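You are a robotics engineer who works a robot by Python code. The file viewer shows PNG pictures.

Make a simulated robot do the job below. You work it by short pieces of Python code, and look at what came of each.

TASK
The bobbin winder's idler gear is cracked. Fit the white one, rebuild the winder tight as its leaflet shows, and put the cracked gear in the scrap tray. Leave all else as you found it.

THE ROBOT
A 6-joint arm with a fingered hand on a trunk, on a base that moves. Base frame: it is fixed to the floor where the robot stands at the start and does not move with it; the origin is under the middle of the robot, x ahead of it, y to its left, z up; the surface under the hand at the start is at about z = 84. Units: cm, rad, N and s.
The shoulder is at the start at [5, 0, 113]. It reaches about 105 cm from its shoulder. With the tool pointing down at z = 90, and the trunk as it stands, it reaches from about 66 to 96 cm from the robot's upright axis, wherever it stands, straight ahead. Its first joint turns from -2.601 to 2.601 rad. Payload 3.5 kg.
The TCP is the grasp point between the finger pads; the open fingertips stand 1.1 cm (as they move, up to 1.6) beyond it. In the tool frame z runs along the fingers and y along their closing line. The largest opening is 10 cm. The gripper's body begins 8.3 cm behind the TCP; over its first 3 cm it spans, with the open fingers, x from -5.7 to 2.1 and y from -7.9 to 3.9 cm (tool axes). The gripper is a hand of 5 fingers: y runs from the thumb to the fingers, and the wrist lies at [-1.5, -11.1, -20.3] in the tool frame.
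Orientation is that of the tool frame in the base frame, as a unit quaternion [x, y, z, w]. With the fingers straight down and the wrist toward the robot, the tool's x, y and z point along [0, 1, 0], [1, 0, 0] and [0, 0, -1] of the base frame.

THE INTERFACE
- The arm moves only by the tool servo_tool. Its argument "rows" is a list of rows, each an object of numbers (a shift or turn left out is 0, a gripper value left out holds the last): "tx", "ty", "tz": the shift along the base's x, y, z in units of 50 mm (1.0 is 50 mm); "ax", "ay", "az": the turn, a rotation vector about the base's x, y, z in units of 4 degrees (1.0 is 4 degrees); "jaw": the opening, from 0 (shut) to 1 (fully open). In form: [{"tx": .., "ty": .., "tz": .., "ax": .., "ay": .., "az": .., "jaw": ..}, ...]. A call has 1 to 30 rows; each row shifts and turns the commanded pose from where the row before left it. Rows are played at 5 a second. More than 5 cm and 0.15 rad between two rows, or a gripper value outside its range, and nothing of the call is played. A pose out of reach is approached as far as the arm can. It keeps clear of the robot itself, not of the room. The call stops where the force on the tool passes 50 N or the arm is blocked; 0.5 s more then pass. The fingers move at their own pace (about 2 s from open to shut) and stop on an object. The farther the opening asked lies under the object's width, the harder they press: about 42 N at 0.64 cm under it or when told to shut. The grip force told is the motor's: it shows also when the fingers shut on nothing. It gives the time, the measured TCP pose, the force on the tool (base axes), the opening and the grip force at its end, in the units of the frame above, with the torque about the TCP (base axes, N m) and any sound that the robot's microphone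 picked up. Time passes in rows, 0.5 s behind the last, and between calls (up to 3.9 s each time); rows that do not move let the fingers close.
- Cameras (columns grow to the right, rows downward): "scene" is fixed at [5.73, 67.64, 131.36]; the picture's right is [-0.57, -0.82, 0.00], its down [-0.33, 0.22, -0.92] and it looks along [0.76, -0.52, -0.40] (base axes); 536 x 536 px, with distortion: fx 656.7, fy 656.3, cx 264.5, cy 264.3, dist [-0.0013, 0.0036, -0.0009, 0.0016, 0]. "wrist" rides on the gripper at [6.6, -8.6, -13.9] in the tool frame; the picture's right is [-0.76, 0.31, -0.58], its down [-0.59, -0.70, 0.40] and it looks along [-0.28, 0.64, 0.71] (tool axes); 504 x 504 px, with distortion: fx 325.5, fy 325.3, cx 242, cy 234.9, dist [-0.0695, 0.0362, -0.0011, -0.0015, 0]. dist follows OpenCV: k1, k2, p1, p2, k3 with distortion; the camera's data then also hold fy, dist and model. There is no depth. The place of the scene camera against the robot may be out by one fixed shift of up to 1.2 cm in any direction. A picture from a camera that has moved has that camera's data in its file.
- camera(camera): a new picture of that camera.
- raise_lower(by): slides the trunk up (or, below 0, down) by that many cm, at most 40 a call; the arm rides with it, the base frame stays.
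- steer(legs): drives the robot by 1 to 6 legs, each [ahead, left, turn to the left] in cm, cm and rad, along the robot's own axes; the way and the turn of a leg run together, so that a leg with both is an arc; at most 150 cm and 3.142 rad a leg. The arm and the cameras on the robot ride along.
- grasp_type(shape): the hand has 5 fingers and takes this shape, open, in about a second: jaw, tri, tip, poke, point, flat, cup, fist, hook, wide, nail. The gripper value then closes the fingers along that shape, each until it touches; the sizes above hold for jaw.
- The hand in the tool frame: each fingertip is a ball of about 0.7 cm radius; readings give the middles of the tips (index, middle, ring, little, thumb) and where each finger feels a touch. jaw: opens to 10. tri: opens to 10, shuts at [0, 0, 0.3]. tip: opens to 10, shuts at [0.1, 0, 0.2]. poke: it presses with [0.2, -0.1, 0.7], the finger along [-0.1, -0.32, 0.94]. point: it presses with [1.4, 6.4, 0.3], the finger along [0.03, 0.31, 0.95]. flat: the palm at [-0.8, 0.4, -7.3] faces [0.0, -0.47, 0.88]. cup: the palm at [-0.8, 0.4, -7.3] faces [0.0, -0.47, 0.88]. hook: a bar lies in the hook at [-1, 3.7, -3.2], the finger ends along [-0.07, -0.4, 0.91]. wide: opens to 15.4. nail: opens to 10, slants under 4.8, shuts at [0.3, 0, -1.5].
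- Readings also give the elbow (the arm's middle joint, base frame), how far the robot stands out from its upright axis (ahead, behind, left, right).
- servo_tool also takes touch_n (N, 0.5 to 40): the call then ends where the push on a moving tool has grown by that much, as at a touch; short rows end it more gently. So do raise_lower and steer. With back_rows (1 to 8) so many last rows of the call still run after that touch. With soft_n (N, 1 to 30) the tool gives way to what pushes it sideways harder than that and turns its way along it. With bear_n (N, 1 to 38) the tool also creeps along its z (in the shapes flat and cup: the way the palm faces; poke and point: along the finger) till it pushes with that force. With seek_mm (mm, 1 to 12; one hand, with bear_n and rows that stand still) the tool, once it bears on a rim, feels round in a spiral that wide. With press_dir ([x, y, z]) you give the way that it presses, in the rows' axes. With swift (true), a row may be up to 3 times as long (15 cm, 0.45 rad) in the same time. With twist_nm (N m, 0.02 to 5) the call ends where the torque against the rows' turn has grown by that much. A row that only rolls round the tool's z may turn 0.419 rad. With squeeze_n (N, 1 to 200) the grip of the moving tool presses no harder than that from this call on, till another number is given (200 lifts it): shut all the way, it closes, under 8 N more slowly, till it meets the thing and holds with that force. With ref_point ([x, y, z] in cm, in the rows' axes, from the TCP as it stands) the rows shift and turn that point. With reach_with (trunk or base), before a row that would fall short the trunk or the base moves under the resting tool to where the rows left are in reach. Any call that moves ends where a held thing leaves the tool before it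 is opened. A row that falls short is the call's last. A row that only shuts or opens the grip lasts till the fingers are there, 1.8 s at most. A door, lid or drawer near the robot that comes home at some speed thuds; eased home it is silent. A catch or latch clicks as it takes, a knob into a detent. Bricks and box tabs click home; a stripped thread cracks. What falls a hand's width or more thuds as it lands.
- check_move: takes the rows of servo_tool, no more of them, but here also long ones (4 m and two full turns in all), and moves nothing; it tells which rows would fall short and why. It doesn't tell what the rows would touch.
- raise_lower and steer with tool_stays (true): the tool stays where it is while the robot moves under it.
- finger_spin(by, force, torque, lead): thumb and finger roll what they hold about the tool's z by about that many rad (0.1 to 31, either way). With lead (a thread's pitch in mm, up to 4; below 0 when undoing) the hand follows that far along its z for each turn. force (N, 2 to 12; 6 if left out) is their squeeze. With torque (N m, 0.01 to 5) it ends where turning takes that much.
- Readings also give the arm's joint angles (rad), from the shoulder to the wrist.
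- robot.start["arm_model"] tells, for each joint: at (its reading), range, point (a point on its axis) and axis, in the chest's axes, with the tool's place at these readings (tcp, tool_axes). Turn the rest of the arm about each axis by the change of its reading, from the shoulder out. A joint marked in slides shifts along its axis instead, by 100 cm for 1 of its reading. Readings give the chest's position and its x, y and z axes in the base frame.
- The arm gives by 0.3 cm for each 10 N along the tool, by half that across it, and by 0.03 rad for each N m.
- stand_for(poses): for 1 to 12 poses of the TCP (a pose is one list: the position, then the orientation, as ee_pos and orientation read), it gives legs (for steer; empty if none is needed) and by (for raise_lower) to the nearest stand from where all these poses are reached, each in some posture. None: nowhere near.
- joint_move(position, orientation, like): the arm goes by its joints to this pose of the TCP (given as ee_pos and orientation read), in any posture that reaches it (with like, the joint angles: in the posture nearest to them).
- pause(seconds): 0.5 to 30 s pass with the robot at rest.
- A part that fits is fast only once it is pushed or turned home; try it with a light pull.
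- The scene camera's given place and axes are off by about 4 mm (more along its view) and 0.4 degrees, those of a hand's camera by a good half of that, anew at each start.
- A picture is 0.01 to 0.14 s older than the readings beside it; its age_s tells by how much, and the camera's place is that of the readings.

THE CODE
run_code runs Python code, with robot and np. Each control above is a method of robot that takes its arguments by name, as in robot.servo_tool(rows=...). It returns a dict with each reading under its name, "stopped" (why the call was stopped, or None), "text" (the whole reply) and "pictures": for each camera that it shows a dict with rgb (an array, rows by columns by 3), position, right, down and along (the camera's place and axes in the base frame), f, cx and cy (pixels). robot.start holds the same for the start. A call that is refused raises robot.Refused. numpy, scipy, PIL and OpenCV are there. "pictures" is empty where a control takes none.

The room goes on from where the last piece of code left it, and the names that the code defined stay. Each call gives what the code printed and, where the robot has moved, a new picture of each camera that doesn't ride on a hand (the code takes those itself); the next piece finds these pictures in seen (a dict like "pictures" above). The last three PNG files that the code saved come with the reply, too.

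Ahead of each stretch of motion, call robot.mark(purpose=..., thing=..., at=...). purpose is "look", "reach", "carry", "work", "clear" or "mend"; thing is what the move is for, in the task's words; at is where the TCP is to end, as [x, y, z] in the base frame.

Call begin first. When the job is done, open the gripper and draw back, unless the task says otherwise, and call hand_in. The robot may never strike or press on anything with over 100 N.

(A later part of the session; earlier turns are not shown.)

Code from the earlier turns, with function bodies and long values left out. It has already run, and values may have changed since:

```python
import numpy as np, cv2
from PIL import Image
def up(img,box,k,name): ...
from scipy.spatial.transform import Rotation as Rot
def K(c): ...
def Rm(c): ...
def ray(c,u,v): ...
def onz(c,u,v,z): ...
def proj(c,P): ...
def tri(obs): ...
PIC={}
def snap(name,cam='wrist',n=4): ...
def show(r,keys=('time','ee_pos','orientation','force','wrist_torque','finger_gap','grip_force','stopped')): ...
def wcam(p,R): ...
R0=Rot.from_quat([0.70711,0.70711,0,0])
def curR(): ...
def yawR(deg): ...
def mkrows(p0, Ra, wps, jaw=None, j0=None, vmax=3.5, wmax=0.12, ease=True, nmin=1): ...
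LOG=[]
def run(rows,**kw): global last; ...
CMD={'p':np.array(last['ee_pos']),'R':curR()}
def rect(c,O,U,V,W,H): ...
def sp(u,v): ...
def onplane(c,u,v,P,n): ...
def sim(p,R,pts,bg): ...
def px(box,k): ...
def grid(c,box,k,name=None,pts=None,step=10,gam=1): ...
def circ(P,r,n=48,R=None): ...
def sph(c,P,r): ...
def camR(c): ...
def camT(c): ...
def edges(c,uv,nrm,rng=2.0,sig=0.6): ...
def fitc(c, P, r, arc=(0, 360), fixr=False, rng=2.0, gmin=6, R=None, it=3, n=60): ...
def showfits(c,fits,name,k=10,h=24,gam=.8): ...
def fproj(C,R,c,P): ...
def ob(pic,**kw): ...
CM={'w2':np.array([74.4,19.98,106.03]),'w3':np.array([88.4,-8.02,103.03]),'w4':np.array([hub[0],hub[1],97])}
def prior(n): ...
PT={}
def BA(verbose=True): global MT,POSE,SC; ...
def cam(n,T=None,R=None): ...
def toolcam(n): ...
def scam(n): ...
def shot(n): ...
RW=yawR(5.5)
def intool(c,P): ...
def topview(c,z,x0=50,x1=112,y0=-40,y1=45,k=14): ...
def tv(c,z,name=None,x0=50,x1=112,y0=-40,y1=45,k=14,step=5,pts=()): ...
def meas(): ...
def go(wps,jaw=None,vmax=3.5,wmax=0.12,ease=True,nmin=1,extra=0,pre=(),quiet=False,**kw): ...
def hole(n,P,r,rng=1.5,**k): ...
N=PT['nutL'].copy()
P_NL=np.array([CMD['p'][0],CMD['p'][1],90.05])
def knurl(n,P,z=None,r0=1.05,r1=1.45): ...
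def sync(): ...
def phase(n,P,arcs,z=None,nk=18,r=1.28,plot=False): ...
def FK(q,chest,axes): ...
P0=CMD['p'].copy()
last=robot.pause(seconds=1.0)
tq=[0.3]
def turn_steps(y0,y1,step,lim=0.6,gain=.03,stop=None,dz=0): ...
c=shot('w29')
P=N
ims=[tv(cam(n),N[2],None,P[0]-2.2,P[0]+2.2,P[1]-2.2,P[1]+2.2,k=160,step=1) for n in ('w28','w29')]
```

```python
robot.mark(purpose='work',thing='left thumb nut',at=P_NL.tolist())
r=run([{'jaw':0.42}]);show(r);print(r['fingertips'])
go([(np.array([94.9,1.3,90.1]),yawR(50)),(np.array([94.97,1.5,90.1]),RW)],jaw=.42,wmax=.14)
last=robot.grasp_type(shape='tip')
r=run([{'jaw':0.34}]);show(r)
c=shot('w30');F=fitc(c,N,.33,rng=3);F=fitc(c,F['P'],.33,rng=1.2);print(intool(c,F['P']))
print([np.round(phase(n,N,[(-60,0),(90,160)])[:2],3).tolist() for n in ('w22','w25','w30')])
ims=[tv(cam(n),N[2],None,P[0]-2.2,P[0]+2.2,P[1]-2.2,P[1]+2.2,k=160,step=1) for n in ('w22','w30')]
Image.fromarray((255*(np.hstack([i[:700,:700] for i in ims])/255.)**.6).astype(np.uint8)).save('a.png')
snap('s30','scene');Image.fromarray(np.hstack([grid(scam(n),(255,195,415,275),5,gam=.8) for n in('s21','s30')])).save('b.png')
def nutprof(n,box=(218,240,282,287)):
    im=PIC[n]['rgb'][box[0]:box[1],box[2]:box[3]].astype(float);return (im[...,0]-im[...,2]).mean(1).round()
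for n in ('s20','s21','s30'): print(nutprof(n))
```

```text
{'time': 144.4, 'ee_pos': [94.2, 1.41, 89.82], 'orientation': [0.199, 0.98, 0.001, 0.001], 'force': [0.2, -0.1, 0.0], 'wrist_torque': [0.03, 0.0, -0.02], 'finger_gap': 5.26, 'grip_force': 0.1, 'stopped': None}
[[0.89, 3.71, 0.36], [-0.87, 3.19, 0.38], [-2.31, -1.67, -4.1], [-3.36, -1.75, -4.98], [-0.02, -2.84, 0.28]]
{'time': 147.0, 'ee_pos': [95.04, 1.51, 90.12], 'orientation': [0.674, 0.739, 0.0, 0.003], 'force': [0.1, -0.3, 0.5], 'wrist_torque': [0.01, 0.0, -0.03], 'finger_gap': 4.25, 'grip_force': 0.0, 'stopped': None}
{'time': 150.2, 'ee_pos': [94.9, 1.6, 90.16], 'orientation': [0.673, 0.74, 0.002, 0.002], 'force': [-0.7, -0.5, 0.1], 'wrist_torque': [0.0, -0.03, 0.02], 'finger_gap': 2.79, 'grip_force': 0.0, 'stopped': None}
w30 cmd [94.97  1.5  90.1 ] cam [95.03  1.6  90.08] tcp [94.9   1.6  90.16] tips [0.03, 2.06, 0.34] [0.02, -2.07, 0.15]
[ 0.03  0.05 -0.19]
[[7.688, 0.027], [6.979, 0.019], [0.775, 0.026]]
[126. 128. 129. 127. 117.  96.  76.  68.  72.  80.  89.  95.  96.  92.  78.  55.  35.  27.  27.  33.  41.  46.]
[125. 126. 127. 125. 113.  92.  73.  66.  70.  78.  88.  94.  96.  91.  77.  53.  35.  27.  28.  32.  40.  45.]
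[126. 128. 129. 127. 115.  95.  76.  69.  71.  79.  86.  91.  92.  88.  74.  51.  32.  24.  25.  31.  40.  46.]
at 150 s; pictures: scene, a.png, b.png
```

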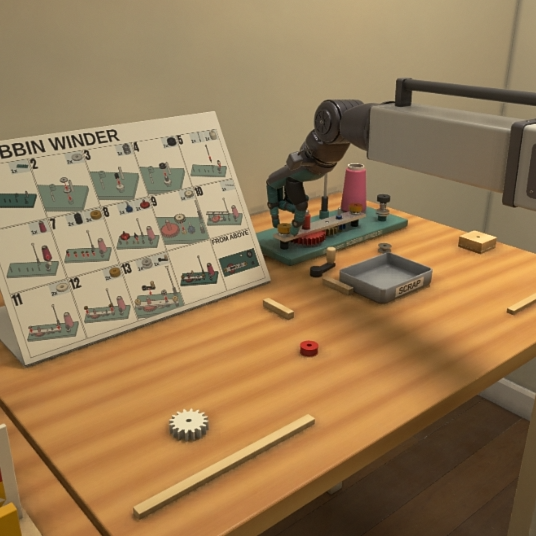

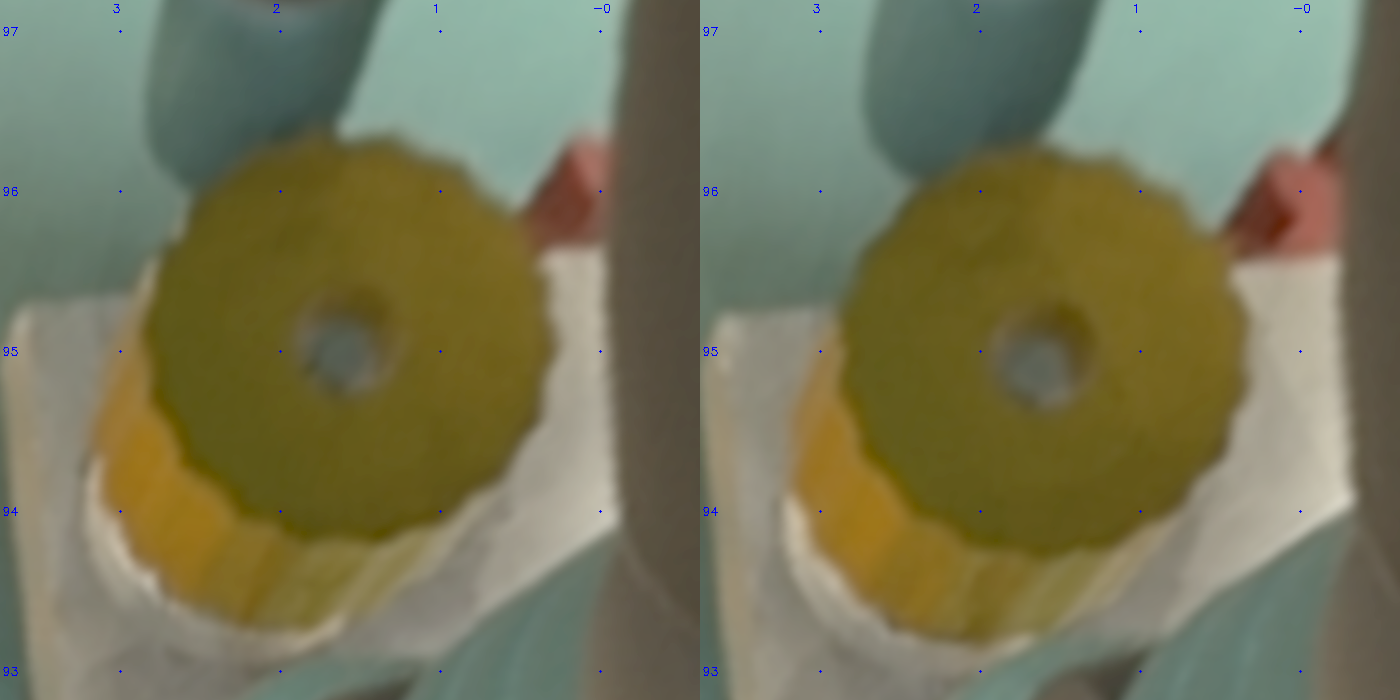

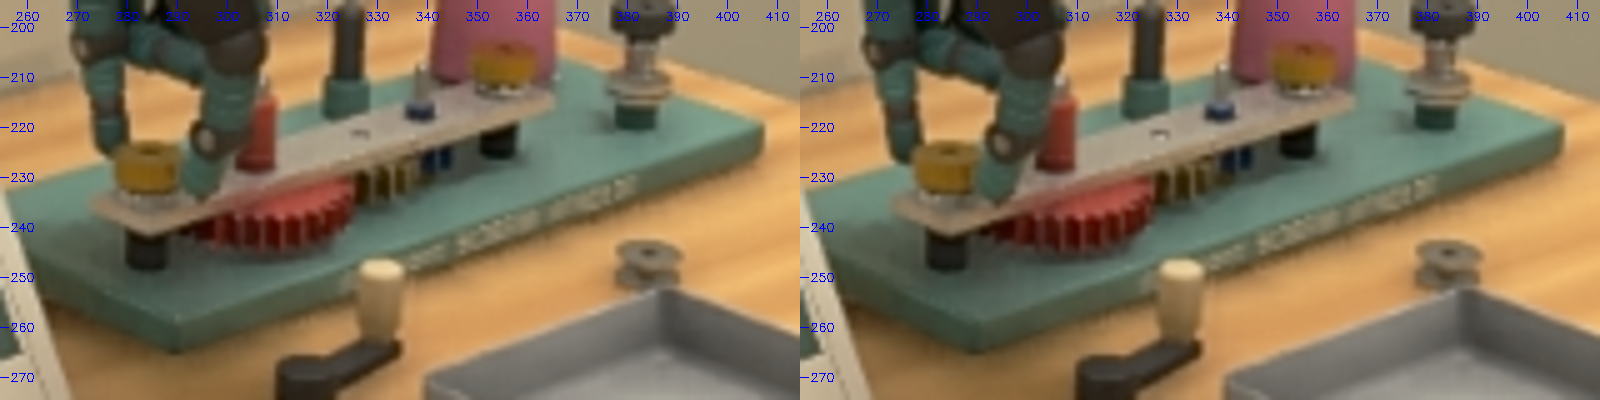

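```python
last=robot.finger_spin(by=-1.57,force=8,torque=0.5,lead=-1.0);print(last['text'])
sync()
c=shot('w31');F=fitc(c,N,.33,rng=3);F=fitc(c,F['P'],.33,rng=1.2);print(intool(c,F['P']))
print([np.round(phase(n,N,[(-60,0),(90,160)])[:2],3).tolist() for n in ('w30','w31')])
ims=[tv(cam(n),N[2],None,P[0]-2.2,P[0]+2.2,P[1]-2.2,P[1]+2.2,k=160,step=1) for n in ('w30','w31')]
Image.fromarray((255*(np.hstack([i[:700,:700] for i in ims])/255.)**.6).astype(np.uint8)).save('a.png')
snap('s31','scene')
for n in ('s30','s31'): print(nutprof(n))
```

```text
time: 166.8
ee_pos: [94.44, 1.27, 90.12]
orientation: [0.457, 0.889, -0.003, 0.003]
force: [0.3, 1.0, -0.1]
mean force: [-0.57, 0.55, -0.11]
wrist_torque: [-0.04, 0.04, 0.0]
finger_gap: 3.54
grip_force: 0.0
shape: tip
fingertips: [[-0.03, 2.46, 0.43], [-0.88, -1.23, -3.28], [-2.41, -1.67, -4.03], [-3.35, -1.62, -4.95], [-0.06, -2.5, 0.31]]
joint angles: [0.086, 1.536, 0.0, 0.248, 0.457, -1.059, -0.836]
elbow: [76.39, -5.48, 110.74]
trunk travel left (down, up): [-62.5, 8.5]
robot x, y, heading: [8.87, 0.09, -0.0]
stands out: [91.1, 31.6, 31.0, 31.0]
chest position: [8.91, 0.03, 112.98]
chest axes: [[1.0, 0.0, 0.0002], [0.0, 1.0, -0.0006], [-0.0002, 0.0006, 1.0]]
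fingers rolled: -1.571
strokes: 2
w31 cmd [94.46  1.33 90.17] cam [94.49  1.38 90.22] tcp [94.44  1.27 90.12] tips [-0.03, 2.46, 0.43] [-0.06, -2.5, 0.31]
[-0.14  0.51 -0.14]
[[0.775, 0.026], [1.784, 0.021]]
[126. 128. 129. 127. 115.  95.  76.  69.  71.  79.  86.  91.  92.  88.  74.  51.  32.  24.  25.  31.  40.  46.]
[126. 127. 128. 126. 115.  97.  79.  72.  76.  86.  98. 105. 108. 103.  85.  57.  36.  28.  27.  32.  41.  47.]
at 167 s; pictures: scene, a.png
```

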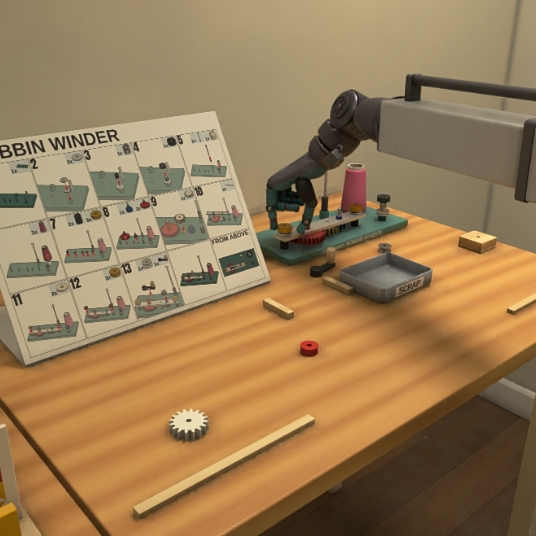

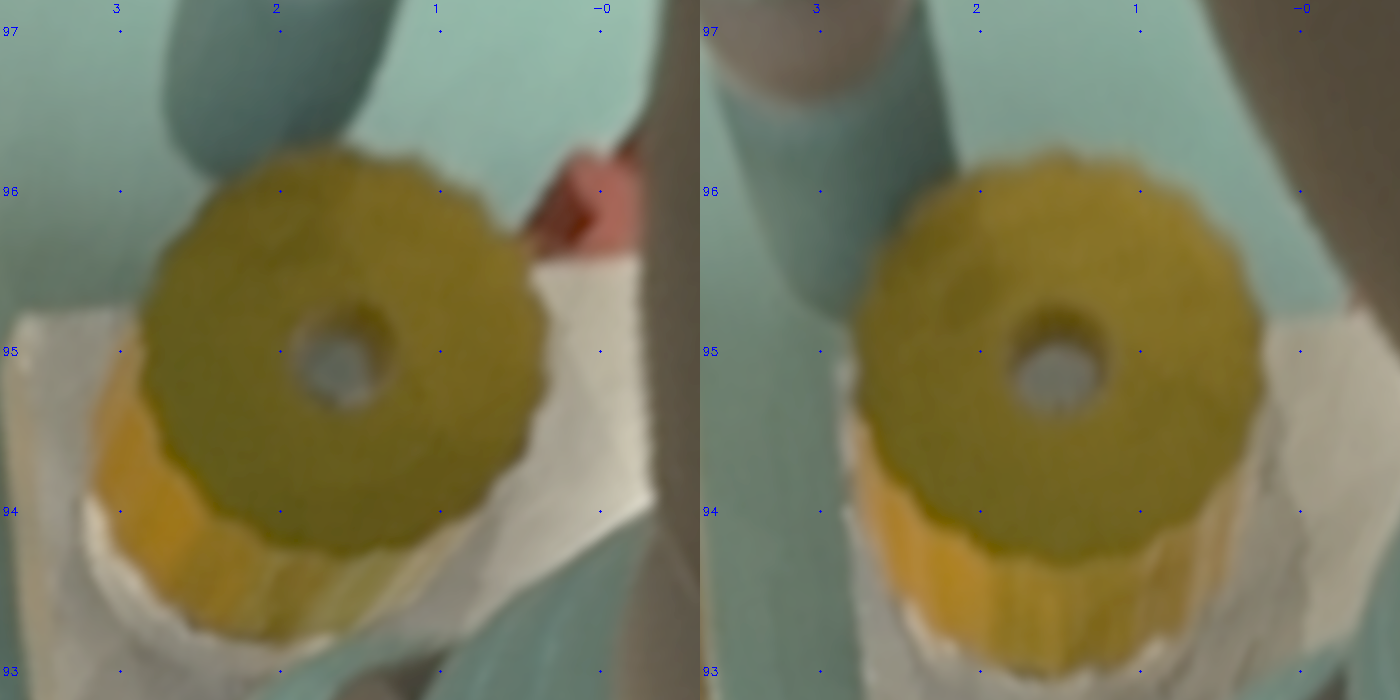

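```python
import time
t0=time.time()
go([(np.array([95.0,1.55,90.05]),yawR(-8))],jaw=.34,wmax=.14)
c=shot('w32');F=fitc(c,N,.33,rng=3);F=fitc(c,F['P'],.33,rng=1.2);print(intool(c,F['P']))
r=run([{'jaw':0.0},{},{}],squeeze_n=10);show(r);print(r.get('touch'))
c=shot('w33')
go([(CMD['p'],yawR(4))],wmax=.11,ease=False)
c=shot('w34')
print([np.round(phase(n,N,[(-75,-25),(75,135)])[:2],3).tolist() for n in ('w30','w32','w33','w34')])
ims=[tv(cam(n),N[2],None,P[0]-2.2,P[0]+2.2,P[1]-2.2,P[1]+2.2,k=130,step=1) for n in ('w32','w33','w34')]
Image.fromarray((255*(np.hstack([i[:570,:570] for i in ims])/255.)**.6).astype(np.uint8)).save('a.png');print(time.time()-t0)
```

```text
{'time': 168.7, 'ee_pos': [95.08, 1.54, 90.05], 'orientation': [0.754, 0.656, 0.003, 0.0], 'force': [0.0, 0.1, 0.2], 'wrist_torque': [0.03, 0.03, 0.02], 'finger_gap': 3.39, 'grip_force': 0.0, 'stopped': None}
w32 cmd [95.    1.55 90.05] cam [95.13  1.56 90.08] tcp [95.08  1.54 90.05] tips [0.05, 2.41, 0.44] [-0.06, -2.5, 0.31]
[ 0.04 -0.06 -0.25]
{'time': 170.6, 'ee_pos': [95.13, 1.51, 90.13], 'orientation': [0.753, 0.658, 0.002, -0.001], 'force': [-0.7, 0.2, 0.3], 'wrist_torque': [-0.01, 0.0, -0.03], 'finger_gap': 2.64, 'grip_force': 9.9, 'stopped': None}
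[[-0.01, 1.35, 0.23], None, None, None, [0.09, -1.32, 0.2]]
w33 cmd [95.    1.55 90.05] cam [95.12  1.43 90.08] tcp [95.13  1.51 90.13] tips [0.04, 1.8, 0.31] [-0.03, -1.78, 0.16]
{'time': 171.3, 'ee_pos': [95.09, 1.53, 90.15], 'orientation': [0.681, 0.732, 0.0, 0.002], 'force': [0.6, 0.2, 0.5], 'wrist_torque': [-0.01, -0.01, -0.02], 'finger_gap': 2.59, 'grip_force': 10.1, 'stopped': None}
touch: [[-0.05, 1.26, 0.31], -, -, -, [0.28, -1.19, 0.27]]
w34 cmd [95.    1.55 90.05] cam [95.08  1.41 90.01] tcp [95.09  1.53 90.15] tips [0.04, 1.8, 0.31] [0.2, -1.72, 0.17]
[[0.416, 0.032], [0.691, 0.019], [1.19, 0.019], [1.067, 0.032]]
12.60473108291626
at 171 s; pictures: scene, a.png
```

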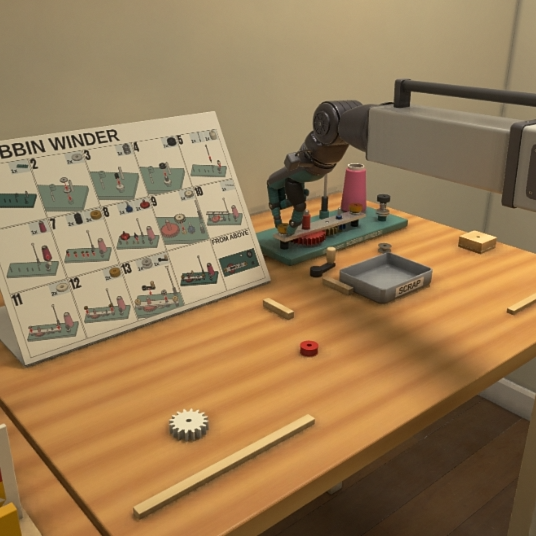

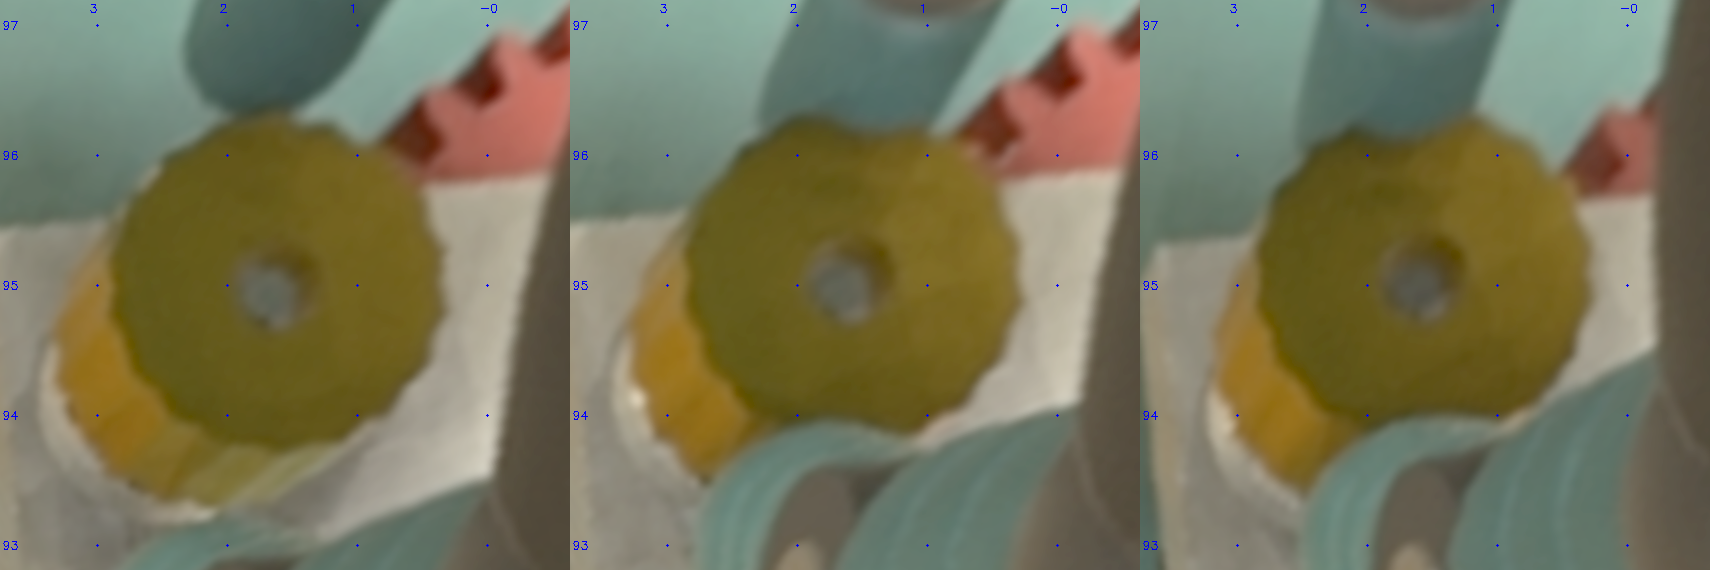

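```python
r=run([{'jaw':0.0},{}],squeeze_n=20)
names=[]
for y in (9,14,19,24):
    r=go([(CMD['p'],yawR(y))],ease=False,quiet=True);n='w35_%d'%y;snap(n);CM[n]=CMD['p'].copy();names.append(n)
    print(y,r['ee_pos'],r['wrist_torque'],r['force'],r['grip_force'],r['fingertips'][0],r['fingertips'][4],np.round(phase(n,N,[(-75+y,-30+y),(70+y,125+y)])[:2],3))
ims=[tv(cam(n),N[2],None,P[0]-1.8,P[0]+1.8,P[1]-1.8,P[1]+1.8,k=120,step=1) for n in names]
Image.fromarray((255*(np.hstack([i[:430,:430] for i in ims])/255.)**.6).astype(np.uint8)).save('a.png')
```

```text
touch: [[0.06, 0.86, 0.21], -, -, -, [0.32, -0.6, 0.0]]
9 [94.94, 2.32, 90.03] [0.03, -0.05, 0.05] [-3.2, 18.0, 0.4] 19.8 [0.38, 0.99, 0.19] [0.55, -1.03, -0.03] [-3.96  0.05]
touch: [[0.17, 0.84, 0.24], -, -, -, [0.28, -0.58, 0.03]]
14 [94.92, 2.27, 90.0] [0.05, -0.05, 0.04] [-1.6, 15.7, -0.3] 19.8 [0.38, 1.16, 0.2] [0.68, -0.93, 0.04] [-2.79  0.05]
touch: [[0.21, 0.82, 0.19], -, -, -, [0.35, -0.59, -0.05]]
19 [94.89, 2.21, 89.95] [0.0, -0.02, 0.05] [-2.3, 14.9, 0.0] 19.8 [0.38, 1.16, 0.2] [0.79, -0.9, -0.06] [-9.29  0.05]
touch: [[0.16, 0.66, 0.19], -, -, -, [0.53, -0.62, -0.12]]
24 [94.89, 2.19, 89.95] [0.0, -0.05, -0.02] [-2.4, 14.1, 0.0] 19.8 [0.38, 1.16, 0.2] [0.9, -0.73, -0.07] [-8.03  0.01]
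at 174 s; pictures: scene, a.png
```

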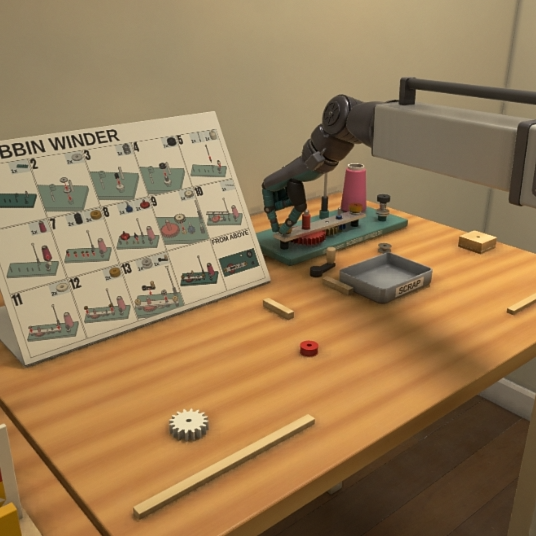

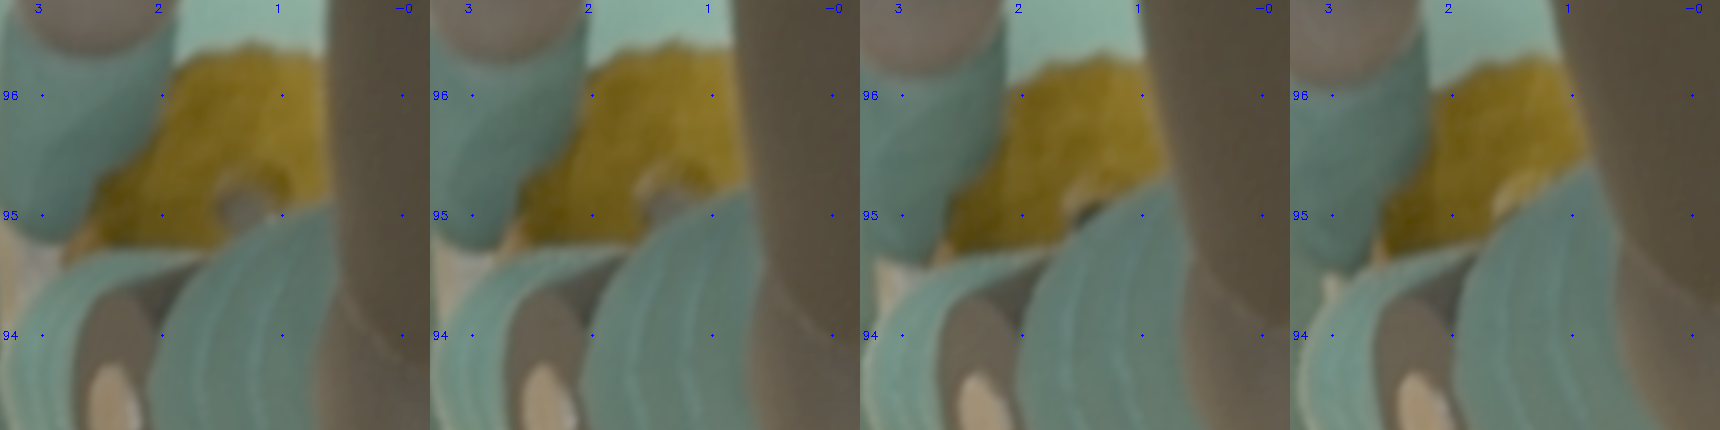

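```python
robot.mark(purpose='mend',thing='left thumb nut',at=P_NL.tolist())
r=run([{'jaw':0.4}]);show(r)
last=robot.grasp_type(shape='tri')
go([(np.array([94.93,1.55,90.1]),yawR(-15))],jaw=.34,wmax=.14)
c=shot('w36');F=fitc(c,N,.33,rng=3);F=fitc(c,F['P'],.33,rng=1.2);print(intool(c,F['P']),np.round(phase('w36',N,[(-110,-60),(60,130)])[:2],3))
ims=[tv(cam(n),N[2],None,P[0]-2.2,P[0]+2.2,P[1]-2.2,P[1]+2.2,k=160,step=1) for n in ('w32','w36')]
Image.fromarray((255*(np.hstack([i[:700,:700] for i in ims])/255.)**.6).astype(np.uint8)).save('a.png')
```

```text
{'time': 176.6, 'ee_pos': [94.9, 2.49, 89.82], 'orientation': [0.544, 0.839, 0.0, -0.001], 'force': [0.1, -0.1, 1.0], 'wrist_torque': [-0.01, 0.05, 0.0], 'finger_gap': 4.04, 'grip_force': 0.0, 'stopped': None}
{'time': 179.8, 'ee_pos': [94.98, 1.52, 89.97], 'orientation': [0.795, 0.607, 0.003, -0.001], 'force': [-0.2, 0.1, -0.7], 'wrist_torque': [-0.02, -0.01, 0.02], 'finger_gap': 3.47, 'grip_force': 0.0, 'stopped': None}
w36 cmd [94.93  1.55 90.1 ] cam [94.97  1.39 90.1 ] tcp [94.98  1.52 89.97] tips [0.93, 2.51, 0.39] [0.07, -2.49, 0.27]
[ 0.03  0.1  -0.25] [1.17 0.02]
at 180 s; pictures: scene, a.png
```

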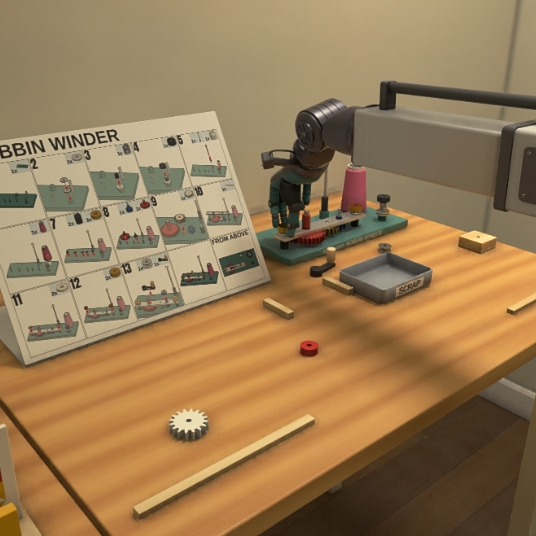

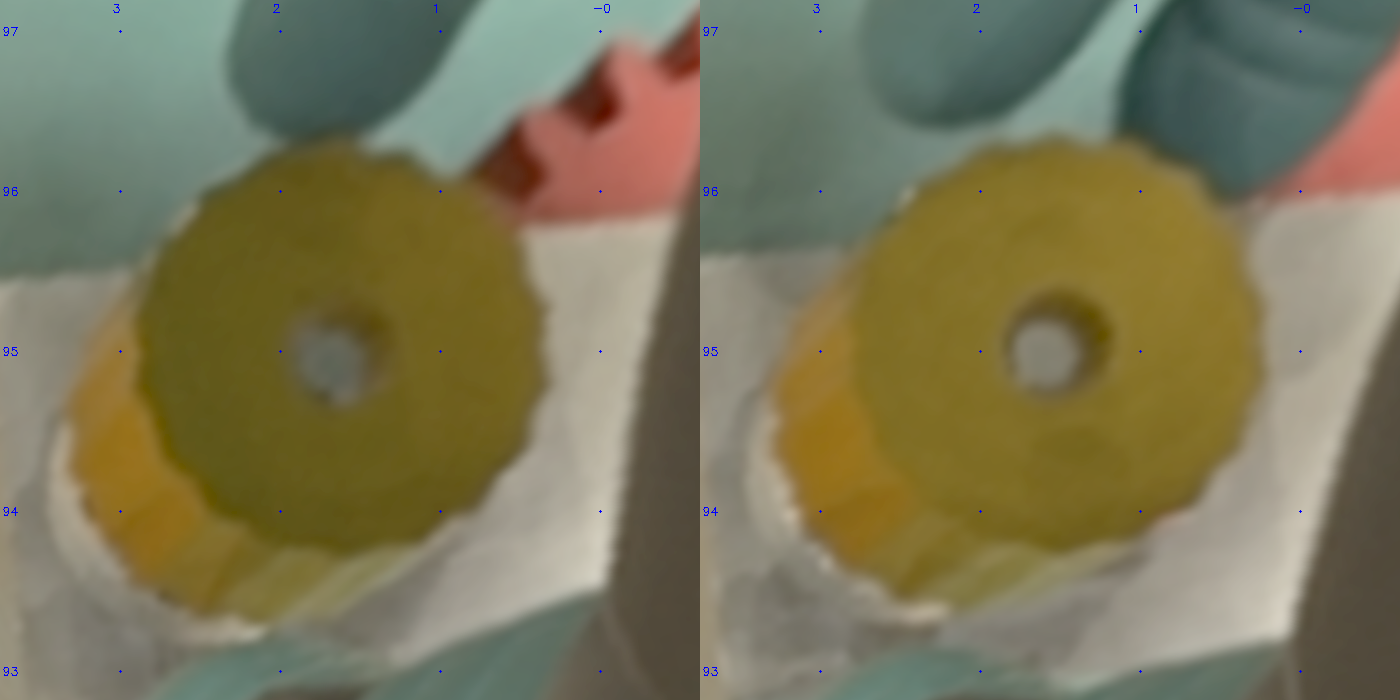

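```python
robot.mark(purpose='work',thing='left thumb nut',at=CMD['p'].tolist())
r=run([{'jaw':0.0},{},{}],squeeze_n=35);show(r);print(r.get('touch'))
r=run([{'az':4.17}]*3,twist_nm=0.9);show(r);print(r.get('touch'),r['fingertips'],r.get('heard'))
if r['stopped']: sync()
else: CMD['R']=yawR(35)
c=shot('w37')
ims=[tv(cam(n),N[2],None,P[0]-2.2,P[0]+2.2,P[1]-2.2,P[1]+2.2,k=160,step=1) for n in ('w36','w37')]
Image.fromarray((255*(np.hstack([i[:700,:700] for i in ims])/255.)**.6).astype(np.uint8)).save('a.png')
```

```text
{'time': 182.2, 'ee_pos': [95.0, 1.55, 89.98], 'orientation': [0.795, 0.607, 0.004, -0.001], 'force': [1.1, 2.7, 0.9], 'wrist_torque': [0.0, -0.05, 0.03], 'finger_gap': 1.63, 'grip_force': 26.5, 'stopped': None}
[[0.72, 1.07, 0.35], [-0.79, 1.04, 0.33], None, None, [0.02, -1.14, 0.15]]
{'time': 183.3, 'ee_pos': [95.29, 1.84, 89.95], 'orientation': [0.459, 0.888, 0.003, 0.0], 'force': [7.0, 11.1, -0.1], 'wrist_torque': [-0.02, 0.02, 0.1], 'finger_gap': 1.07, 'grip_force': 34.8, 'stopped': None}
[None, [-0.82, 0.42, 0.07], None, None, None] [[0.83, 1.28, 0.31], [-1.07, 0.87, 0.06], [-2.3, -1.93, -5.54], [-3.19, -1.71, -6.21], [1.29, 0.78, -0.75]] None
w37 cmd [94.93  1.55 90.1 ] cam [95.32  1.9  89.92] tcp [95.29  1.84 89.95] tips [0.83, 1.28, 0.31] [1.29, 0.78, -0.75]
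at 183 s; pictures: scene, a.png
```

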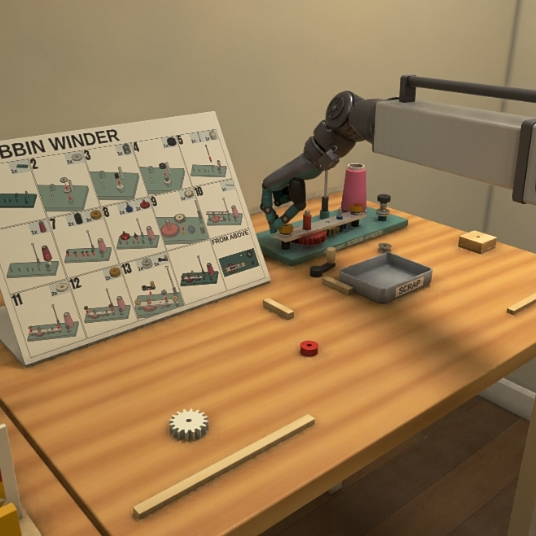

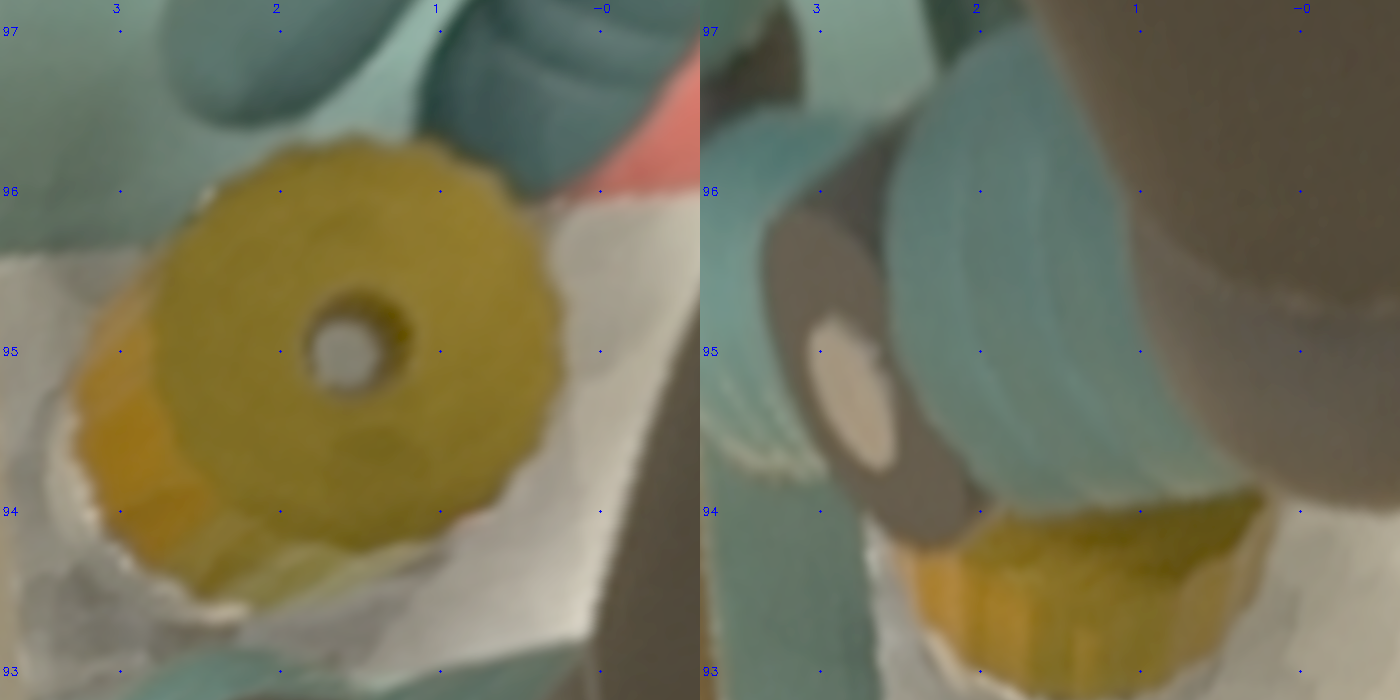

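```python
robot.mark(purpose='mend',thing='left thumb nut',at=P_NL.tolist())
r=run([{'jaw':0.4},{},{}]);show(r);print(r['fingertips'])
c=shot('w38');F=fitc(c,N,.33,rng=3);F=fitc(c,F['P'],.33,rng=1.2);print(intool(c,F['P']),np.round(phase('w38',N,[(-60,0),(90,160)])[:2],3))
ims=[tv(cam(n),N[2],None,P[0]-2.2,P[0]+2.2,P[1]-2.2,P[1]+2.2,k=160,step=1) for n in ('w31','w38')]
Image.fromarray((255*(np.hstack([i[:700,:700] for i in ims])/255.)**.6).astype(np.uint8)).save('a.png')
snap('s38','scene');Image.fromarray(np.hstack([grid(scam(n),(255,195,415,275),5,gam=.8) for n in('s21','s38')])).save('b.png')
for L in LOG[-14:]:
    p,R=FK(L['joint angles'],L['chest position'],L['chest axes'])
    print(L['time'],L['ee_pos'],p,L['joint angles'],L['chest position'],L['force'],round(np.degrees((Rot.from_quat(L['orientation'])*R0.inv()).as_rotvec()[2]),1))
```

```text
{'time': 188.9, 'ee_pos': [95.11, 1.41, 90.15], 'orientation': [0.458, 0.889, 0.001, 0.003], 'force': [-0.4, -10.9, 1.2], 'wrist_torque': [-0.05, 0.03, 0.18], 'finger_gap': 4.12, 'grip_force': 0.1, 'stopped': None}
[[0.9, 2.69, 0.4], [-0.85, 2.69, 0.37], [-2.29, -1.64, -4.04], [-3.27, -1.53, -4.86], [-0.22, -3.04, 0.28]]
w38 cmd [94.93  1.55 90.1 ] cam [95.19  1.42 90.17] tcp [95.11  1.41 90.15] tips [0.9, 2.69, 0.4] [-0.22, -3.04, 0.28]
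[-0.33  2.06 -0.16] [1.88 0.03]
150.2 [94.9, 1.6, 90.16] [95.1   1.4  90.12] [0.014, 1.534, 0.0, 0.222, 0.082, -0.89, -0.14] [8.9, 0.04, 112.98] [-0.7, -0.5, 0.1] 5.4
168.7 [95.08, 1.54, 90.05] [95.21  1.44 90.  ] [-0.021, 1.532, 0.0, 0.22, -0.115, -0.892, 0.202] [8.91, 0.04, 112.98] [0.0, 0.1, 0.2] -8.0
170.6 [95.13, 1.51, 90.13] [95.21  1.31 90.  ] [-0.019, 1.532, 0.0, 0.22, -0.113, -0.892, 0.197] [8.91, 0.04, 112.98] [-0.7, 0.2, 0.3] -7.7
171.3 [95.09, 1.53, 90.15] [95.19  1.27 89.99] [0.012, 1.532, 0.0, 0.222, 0.063, -0.885, -0.106] [8.91, 0.02, 112.98] [0.6, 0.2, 0.5] 4.1
172.2 [94.87, 2.43, 90.0] [95.02  2.51 89.94] [0.005, 1.531, 0.0, 0.222, 0.07, -0.885, -0.103] [8.78, 0.45, 113.01] [-1.3, 18.1, 1.0] 4.5
172.8 [94.94, 2.32, 90.03] [94.8   2.18 89.84] [0.019, 1.531, 0.0, 0.225, 0.145, -0.901, -0.225] [8.62, 0.28, 112.96] [-3.2, 18.0, 0.4] 8.9
173.3 [94.92, 2.27, 90.0] [94.91  2.2  89.91] [0.033, 1.531, 0.0, 0.229, 0.227, -0.915, -0.361] [8.6, 0.27, 112.96] [-1.6, 15.7, -0.3] 14.2
174.0 [94.89, 2.21, 89.95] [94.92  2.16 89.86] [0.045, 1.531, 0.0, 0.234, 0.291, -0.942, -0.478] [8.61, 0.27, 112.96] [-2.3, 14.9, 0.0] 19.2
174.5 [94.89, 2.19, 89.95] [94.74  2.07 89.82] [0.056, 1.531, 0.0, 0.237, 0.346, -0.97, -0.588] [8.61, 0.25, 112.96] [-2.4, 14.1, 0.0] 24.1
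176.6 [94.9, 2.49, 89.82] [94.98  2.25 89.91] [0.051, 1.531, 0.0, 0.237, 0.34, -0.967, -0.583] [8.81, 0.13, 113.05] [0.1, -0.1, 1.0] 24.1
179.8 [94.98, 1.52, 89.97] [95.17  1.45 90.05] [-0.04, 1.532, 0.0, 0.222, -0.223, -0.918, 0.387] [8.81, 0.14, 113.05] [-0.2, 0.1, -0.7] -15.3
182.2 [95.0, 1.55, 89.98] [95.22  1.49 90.06] [-0.04, 1.532, 0.0, 0.222, -0.223, -0.916, 0.387] [8.82, 0.17, 113.05] [1.1, 2.7, 0.9] -15.3
183.3 [95.29, 1.84, 89.95] [95.26  1.7  89.85] [0.082, 1.534, 0.0, 0.253, 0.464, -1.054, -0.829] [8.9, 0.15, 112.89] [7.0, 11.1, -0.1] 35.3
188.9 [95.11, 1.41, 90.15] [95.06  1.34 90.07] [0.084, 1.536, 0.0, 0.253, 0.463, -1.058, -0.836] [8.7, -0.01, 112.88] [-0.4, -10.9, 1.2] 35.5
at 189 s; pictures: scene, a.png, b.png
```

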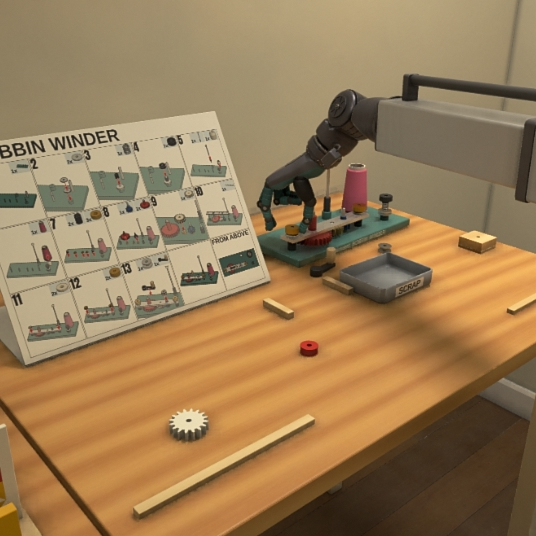

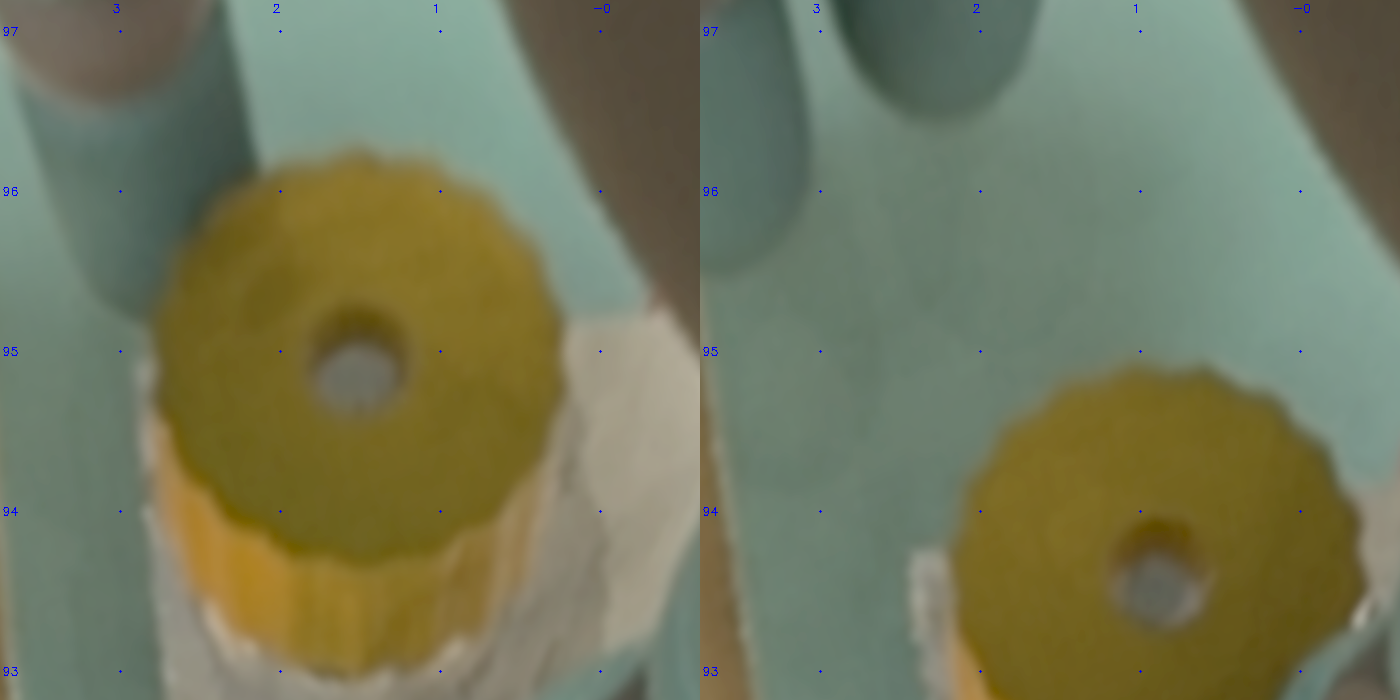

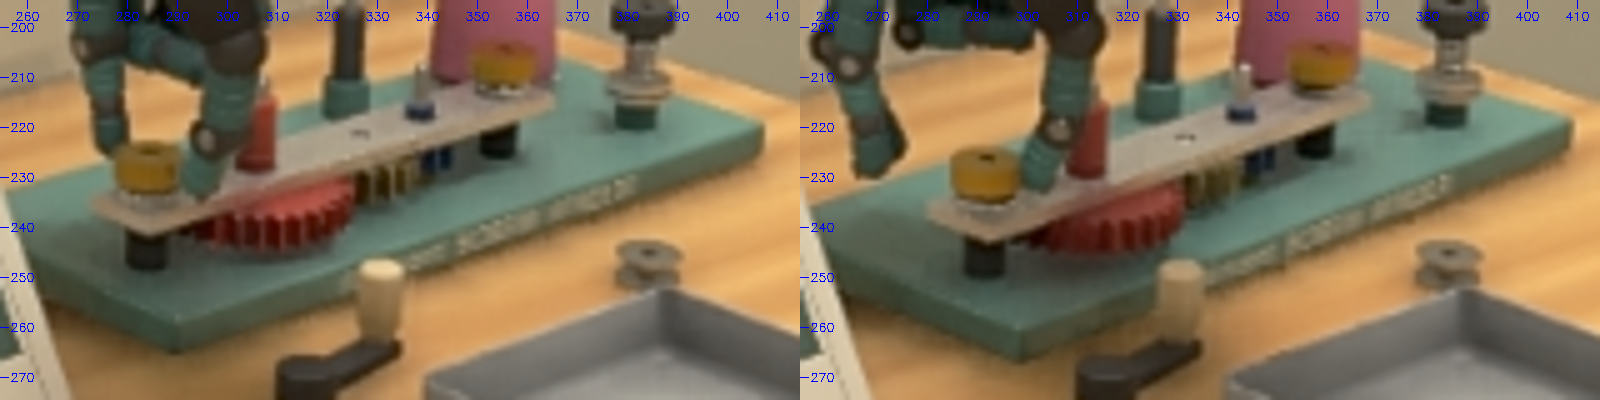

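```python
sync()
go([(np.array([93.6,0.9,90.1]),yawR(35))],vmax=.6)
c=shot('w39');N2=onz(c,238,298,90.31);F=fitc(c,N2,.33,rng=3);F=fitc(c,F['P'],.33,rng=1.2);print(F['P'],intool(c,F['P']))
snap('s39','scene');Image.fromarray(np.hstack([grid(scam(n),(255,195,415,275),5,gam=.8) for n in('s38','s39')])).save('b.png')
Image.fromarray(np.hstack([grid(PIC[n],(195,255,275,345),7,gam=.55) for n in ('w33','w34','w39')])).save('a.png')
```

```text
{'time': 190.8, 'ee_pos': [93.45, 0.99, 89.99], 'orientation': [0.463, 0.886, 0.001, -0.002], 'force': [-0.3, -0.6, 0.7], 'wrist_torque': [-0.02, 0.02, -0.02], 'finger_gap': 4.02, 'grip_force': 0.0, 'stopped': None}
w39 cmd [93.6  0.9 90.1] cam [93.53  1.03 90.04] tcp [93.45  0.99 89.99] tips [0.9, 2.69, 0.4] [0.03, -2.86, 0.27]
[93.68  0.83 90.31] [-0.2   0.04 -0.27]
at 191 s; pictures: scene, b.png, a.png
```

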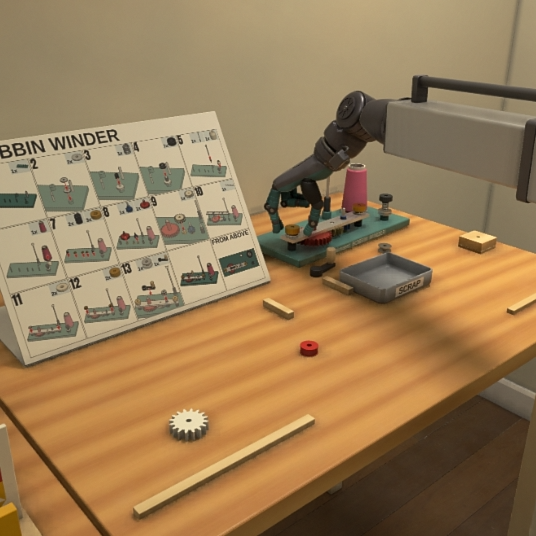

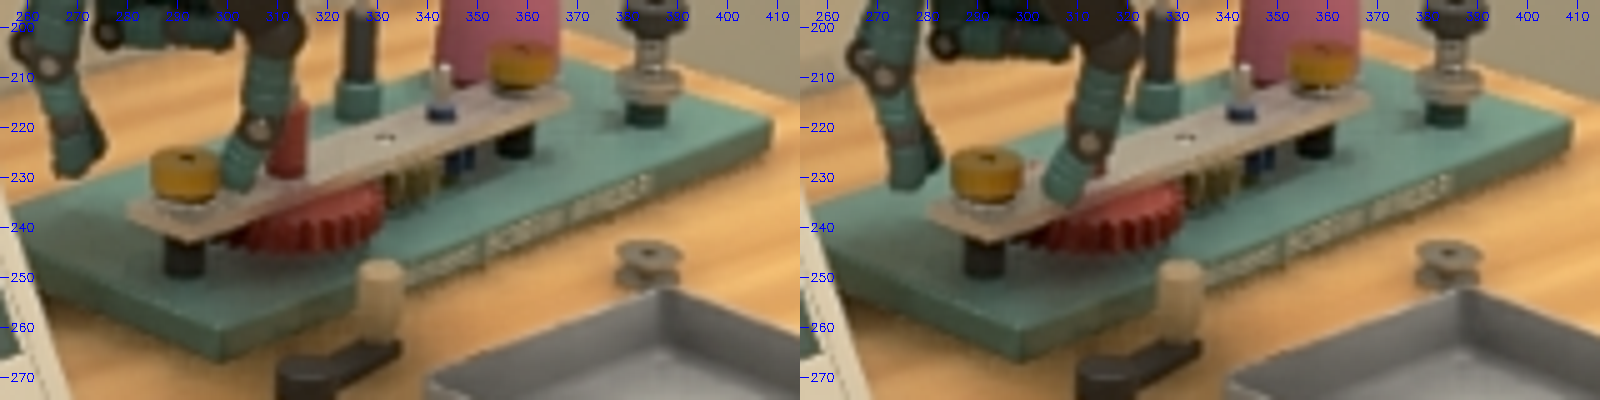

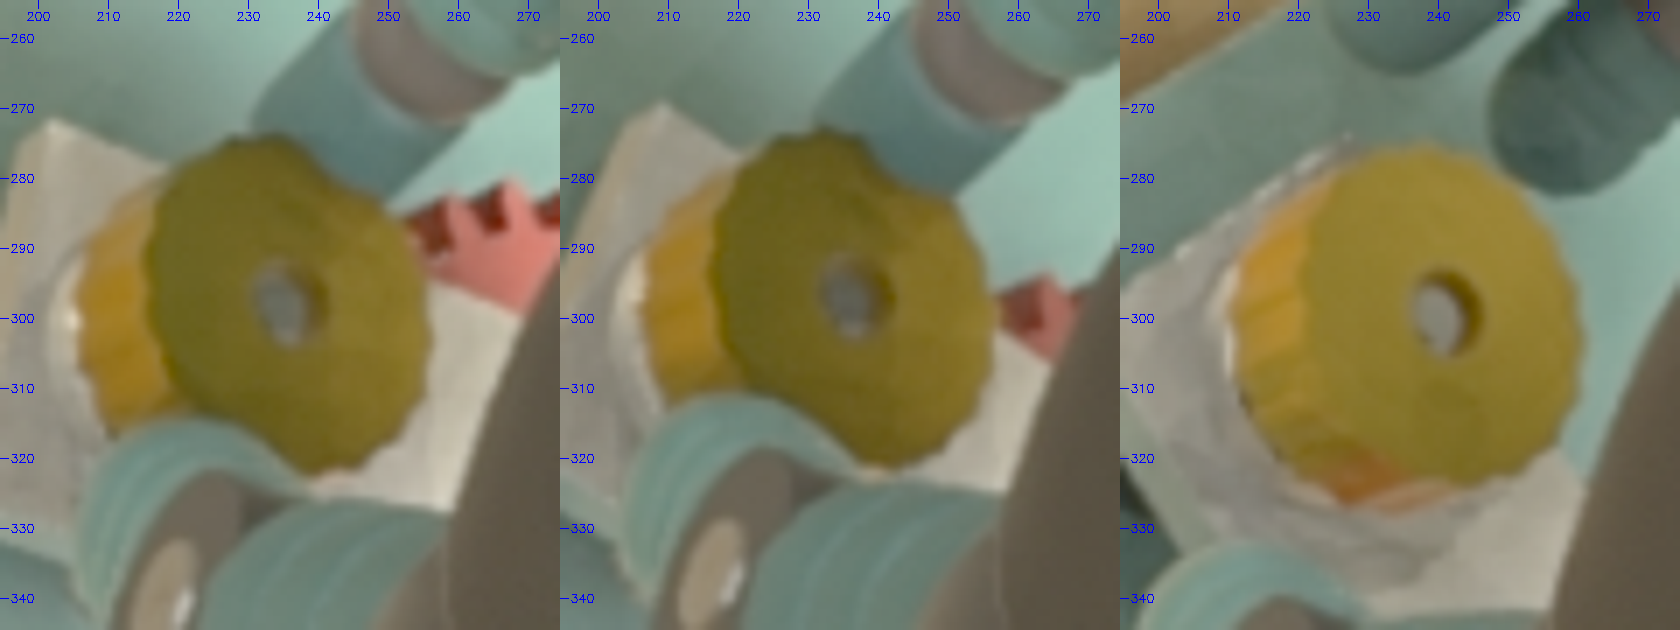

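```python
up(PIC['w39']['rgb'],(0,0,504,504),2,'w.png')
# winder's new pose from the scene camera: track patches between s30 and s39
def track(a,b,u,v,h=5):
    A=cv2.cvtColor(PIC[a]['rgb'],cv2.COLOR_RGB2GRAY);B_=cv2.cvtColor(PIC[b]['rgb'],cv2.COLOR_RGB2GRAY)
    k=8;T_=cv2.resize(PIC[a]['rgb'][v-h:v+h+1,u-h:u+h+1],None,fx=k,fy=k,interpolation=cv2.INTER_CUBIC);m=10
    S_=cv2.resize(PIC[b]['rgb'][v-h-m:v+h+m+1,u-h-m:u+h+m+1],None,fx=k,fy=k,interpolation=cv2.INTER_CUBIC)
    R_=cv2.matchTemplate(S_,T_,cv2.TM_CCOEFF_NORMED);_,mx,_,loc=cv2.minMaxLoc(R_);return np.array(loc)/k-m,mx
for n in ('bFL','bFR','nutL','nutR','tens'):
    u,v=proj(SC,PT[n])[0];d,q=track('s12','s39',int(round(u)),int(round(v)));P2=onz(SC,u+d[0],v+d[1],PT[n][2]);print(n,d,round(q,2),P2,P2-PT[n])
N2=F['P'].copy()
print([np.round(phase('w39',N2,a)[:2],3).tolist() for a in ([(-60,0),(90,160)],[(-90,10),(80,130)],[(-90,10)],[(80,170)])])
print([np.round(phase('w31',N,a)[:2],3).tolist() for a in ([(-60,0),(90,160)],[(-90,10),(80,130)],[(-90,10)],[(80,170)])])
```

```text
bFL [9.25 2.12] 0.91 [88.66  2.88 85.86] [-1.67 -0.77  0.  ]
bFR [ 1.5  -0.38] 0.97 [ 93.52 -29.37  85.85] [-0.01 -0.43  0.  ]
nutL [7.25 1.  ] 0.96 [93.85  0.78 90.31] [-1.15 -0.77  0.  ]
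nutR [ 3.38 -0.12] 0.91 [ 96.51 -17.78  90.3 ] [-0.31 -0.61  0.  ]
tens [ 1.88 -0.5 ] 0.99 [ 96.29 -24.88  90.94] [ 0.04 -0.56  0.  ]
[[5.483, 0.019], [5.535, 0.011], [6.038, 0.023], [5.543, 0.011]]
[[1.784, 0.021], [1.435, 0.021], [1.184, 0.02], [1.742, 0.021]]
at 191 s; pictures: w.png
```

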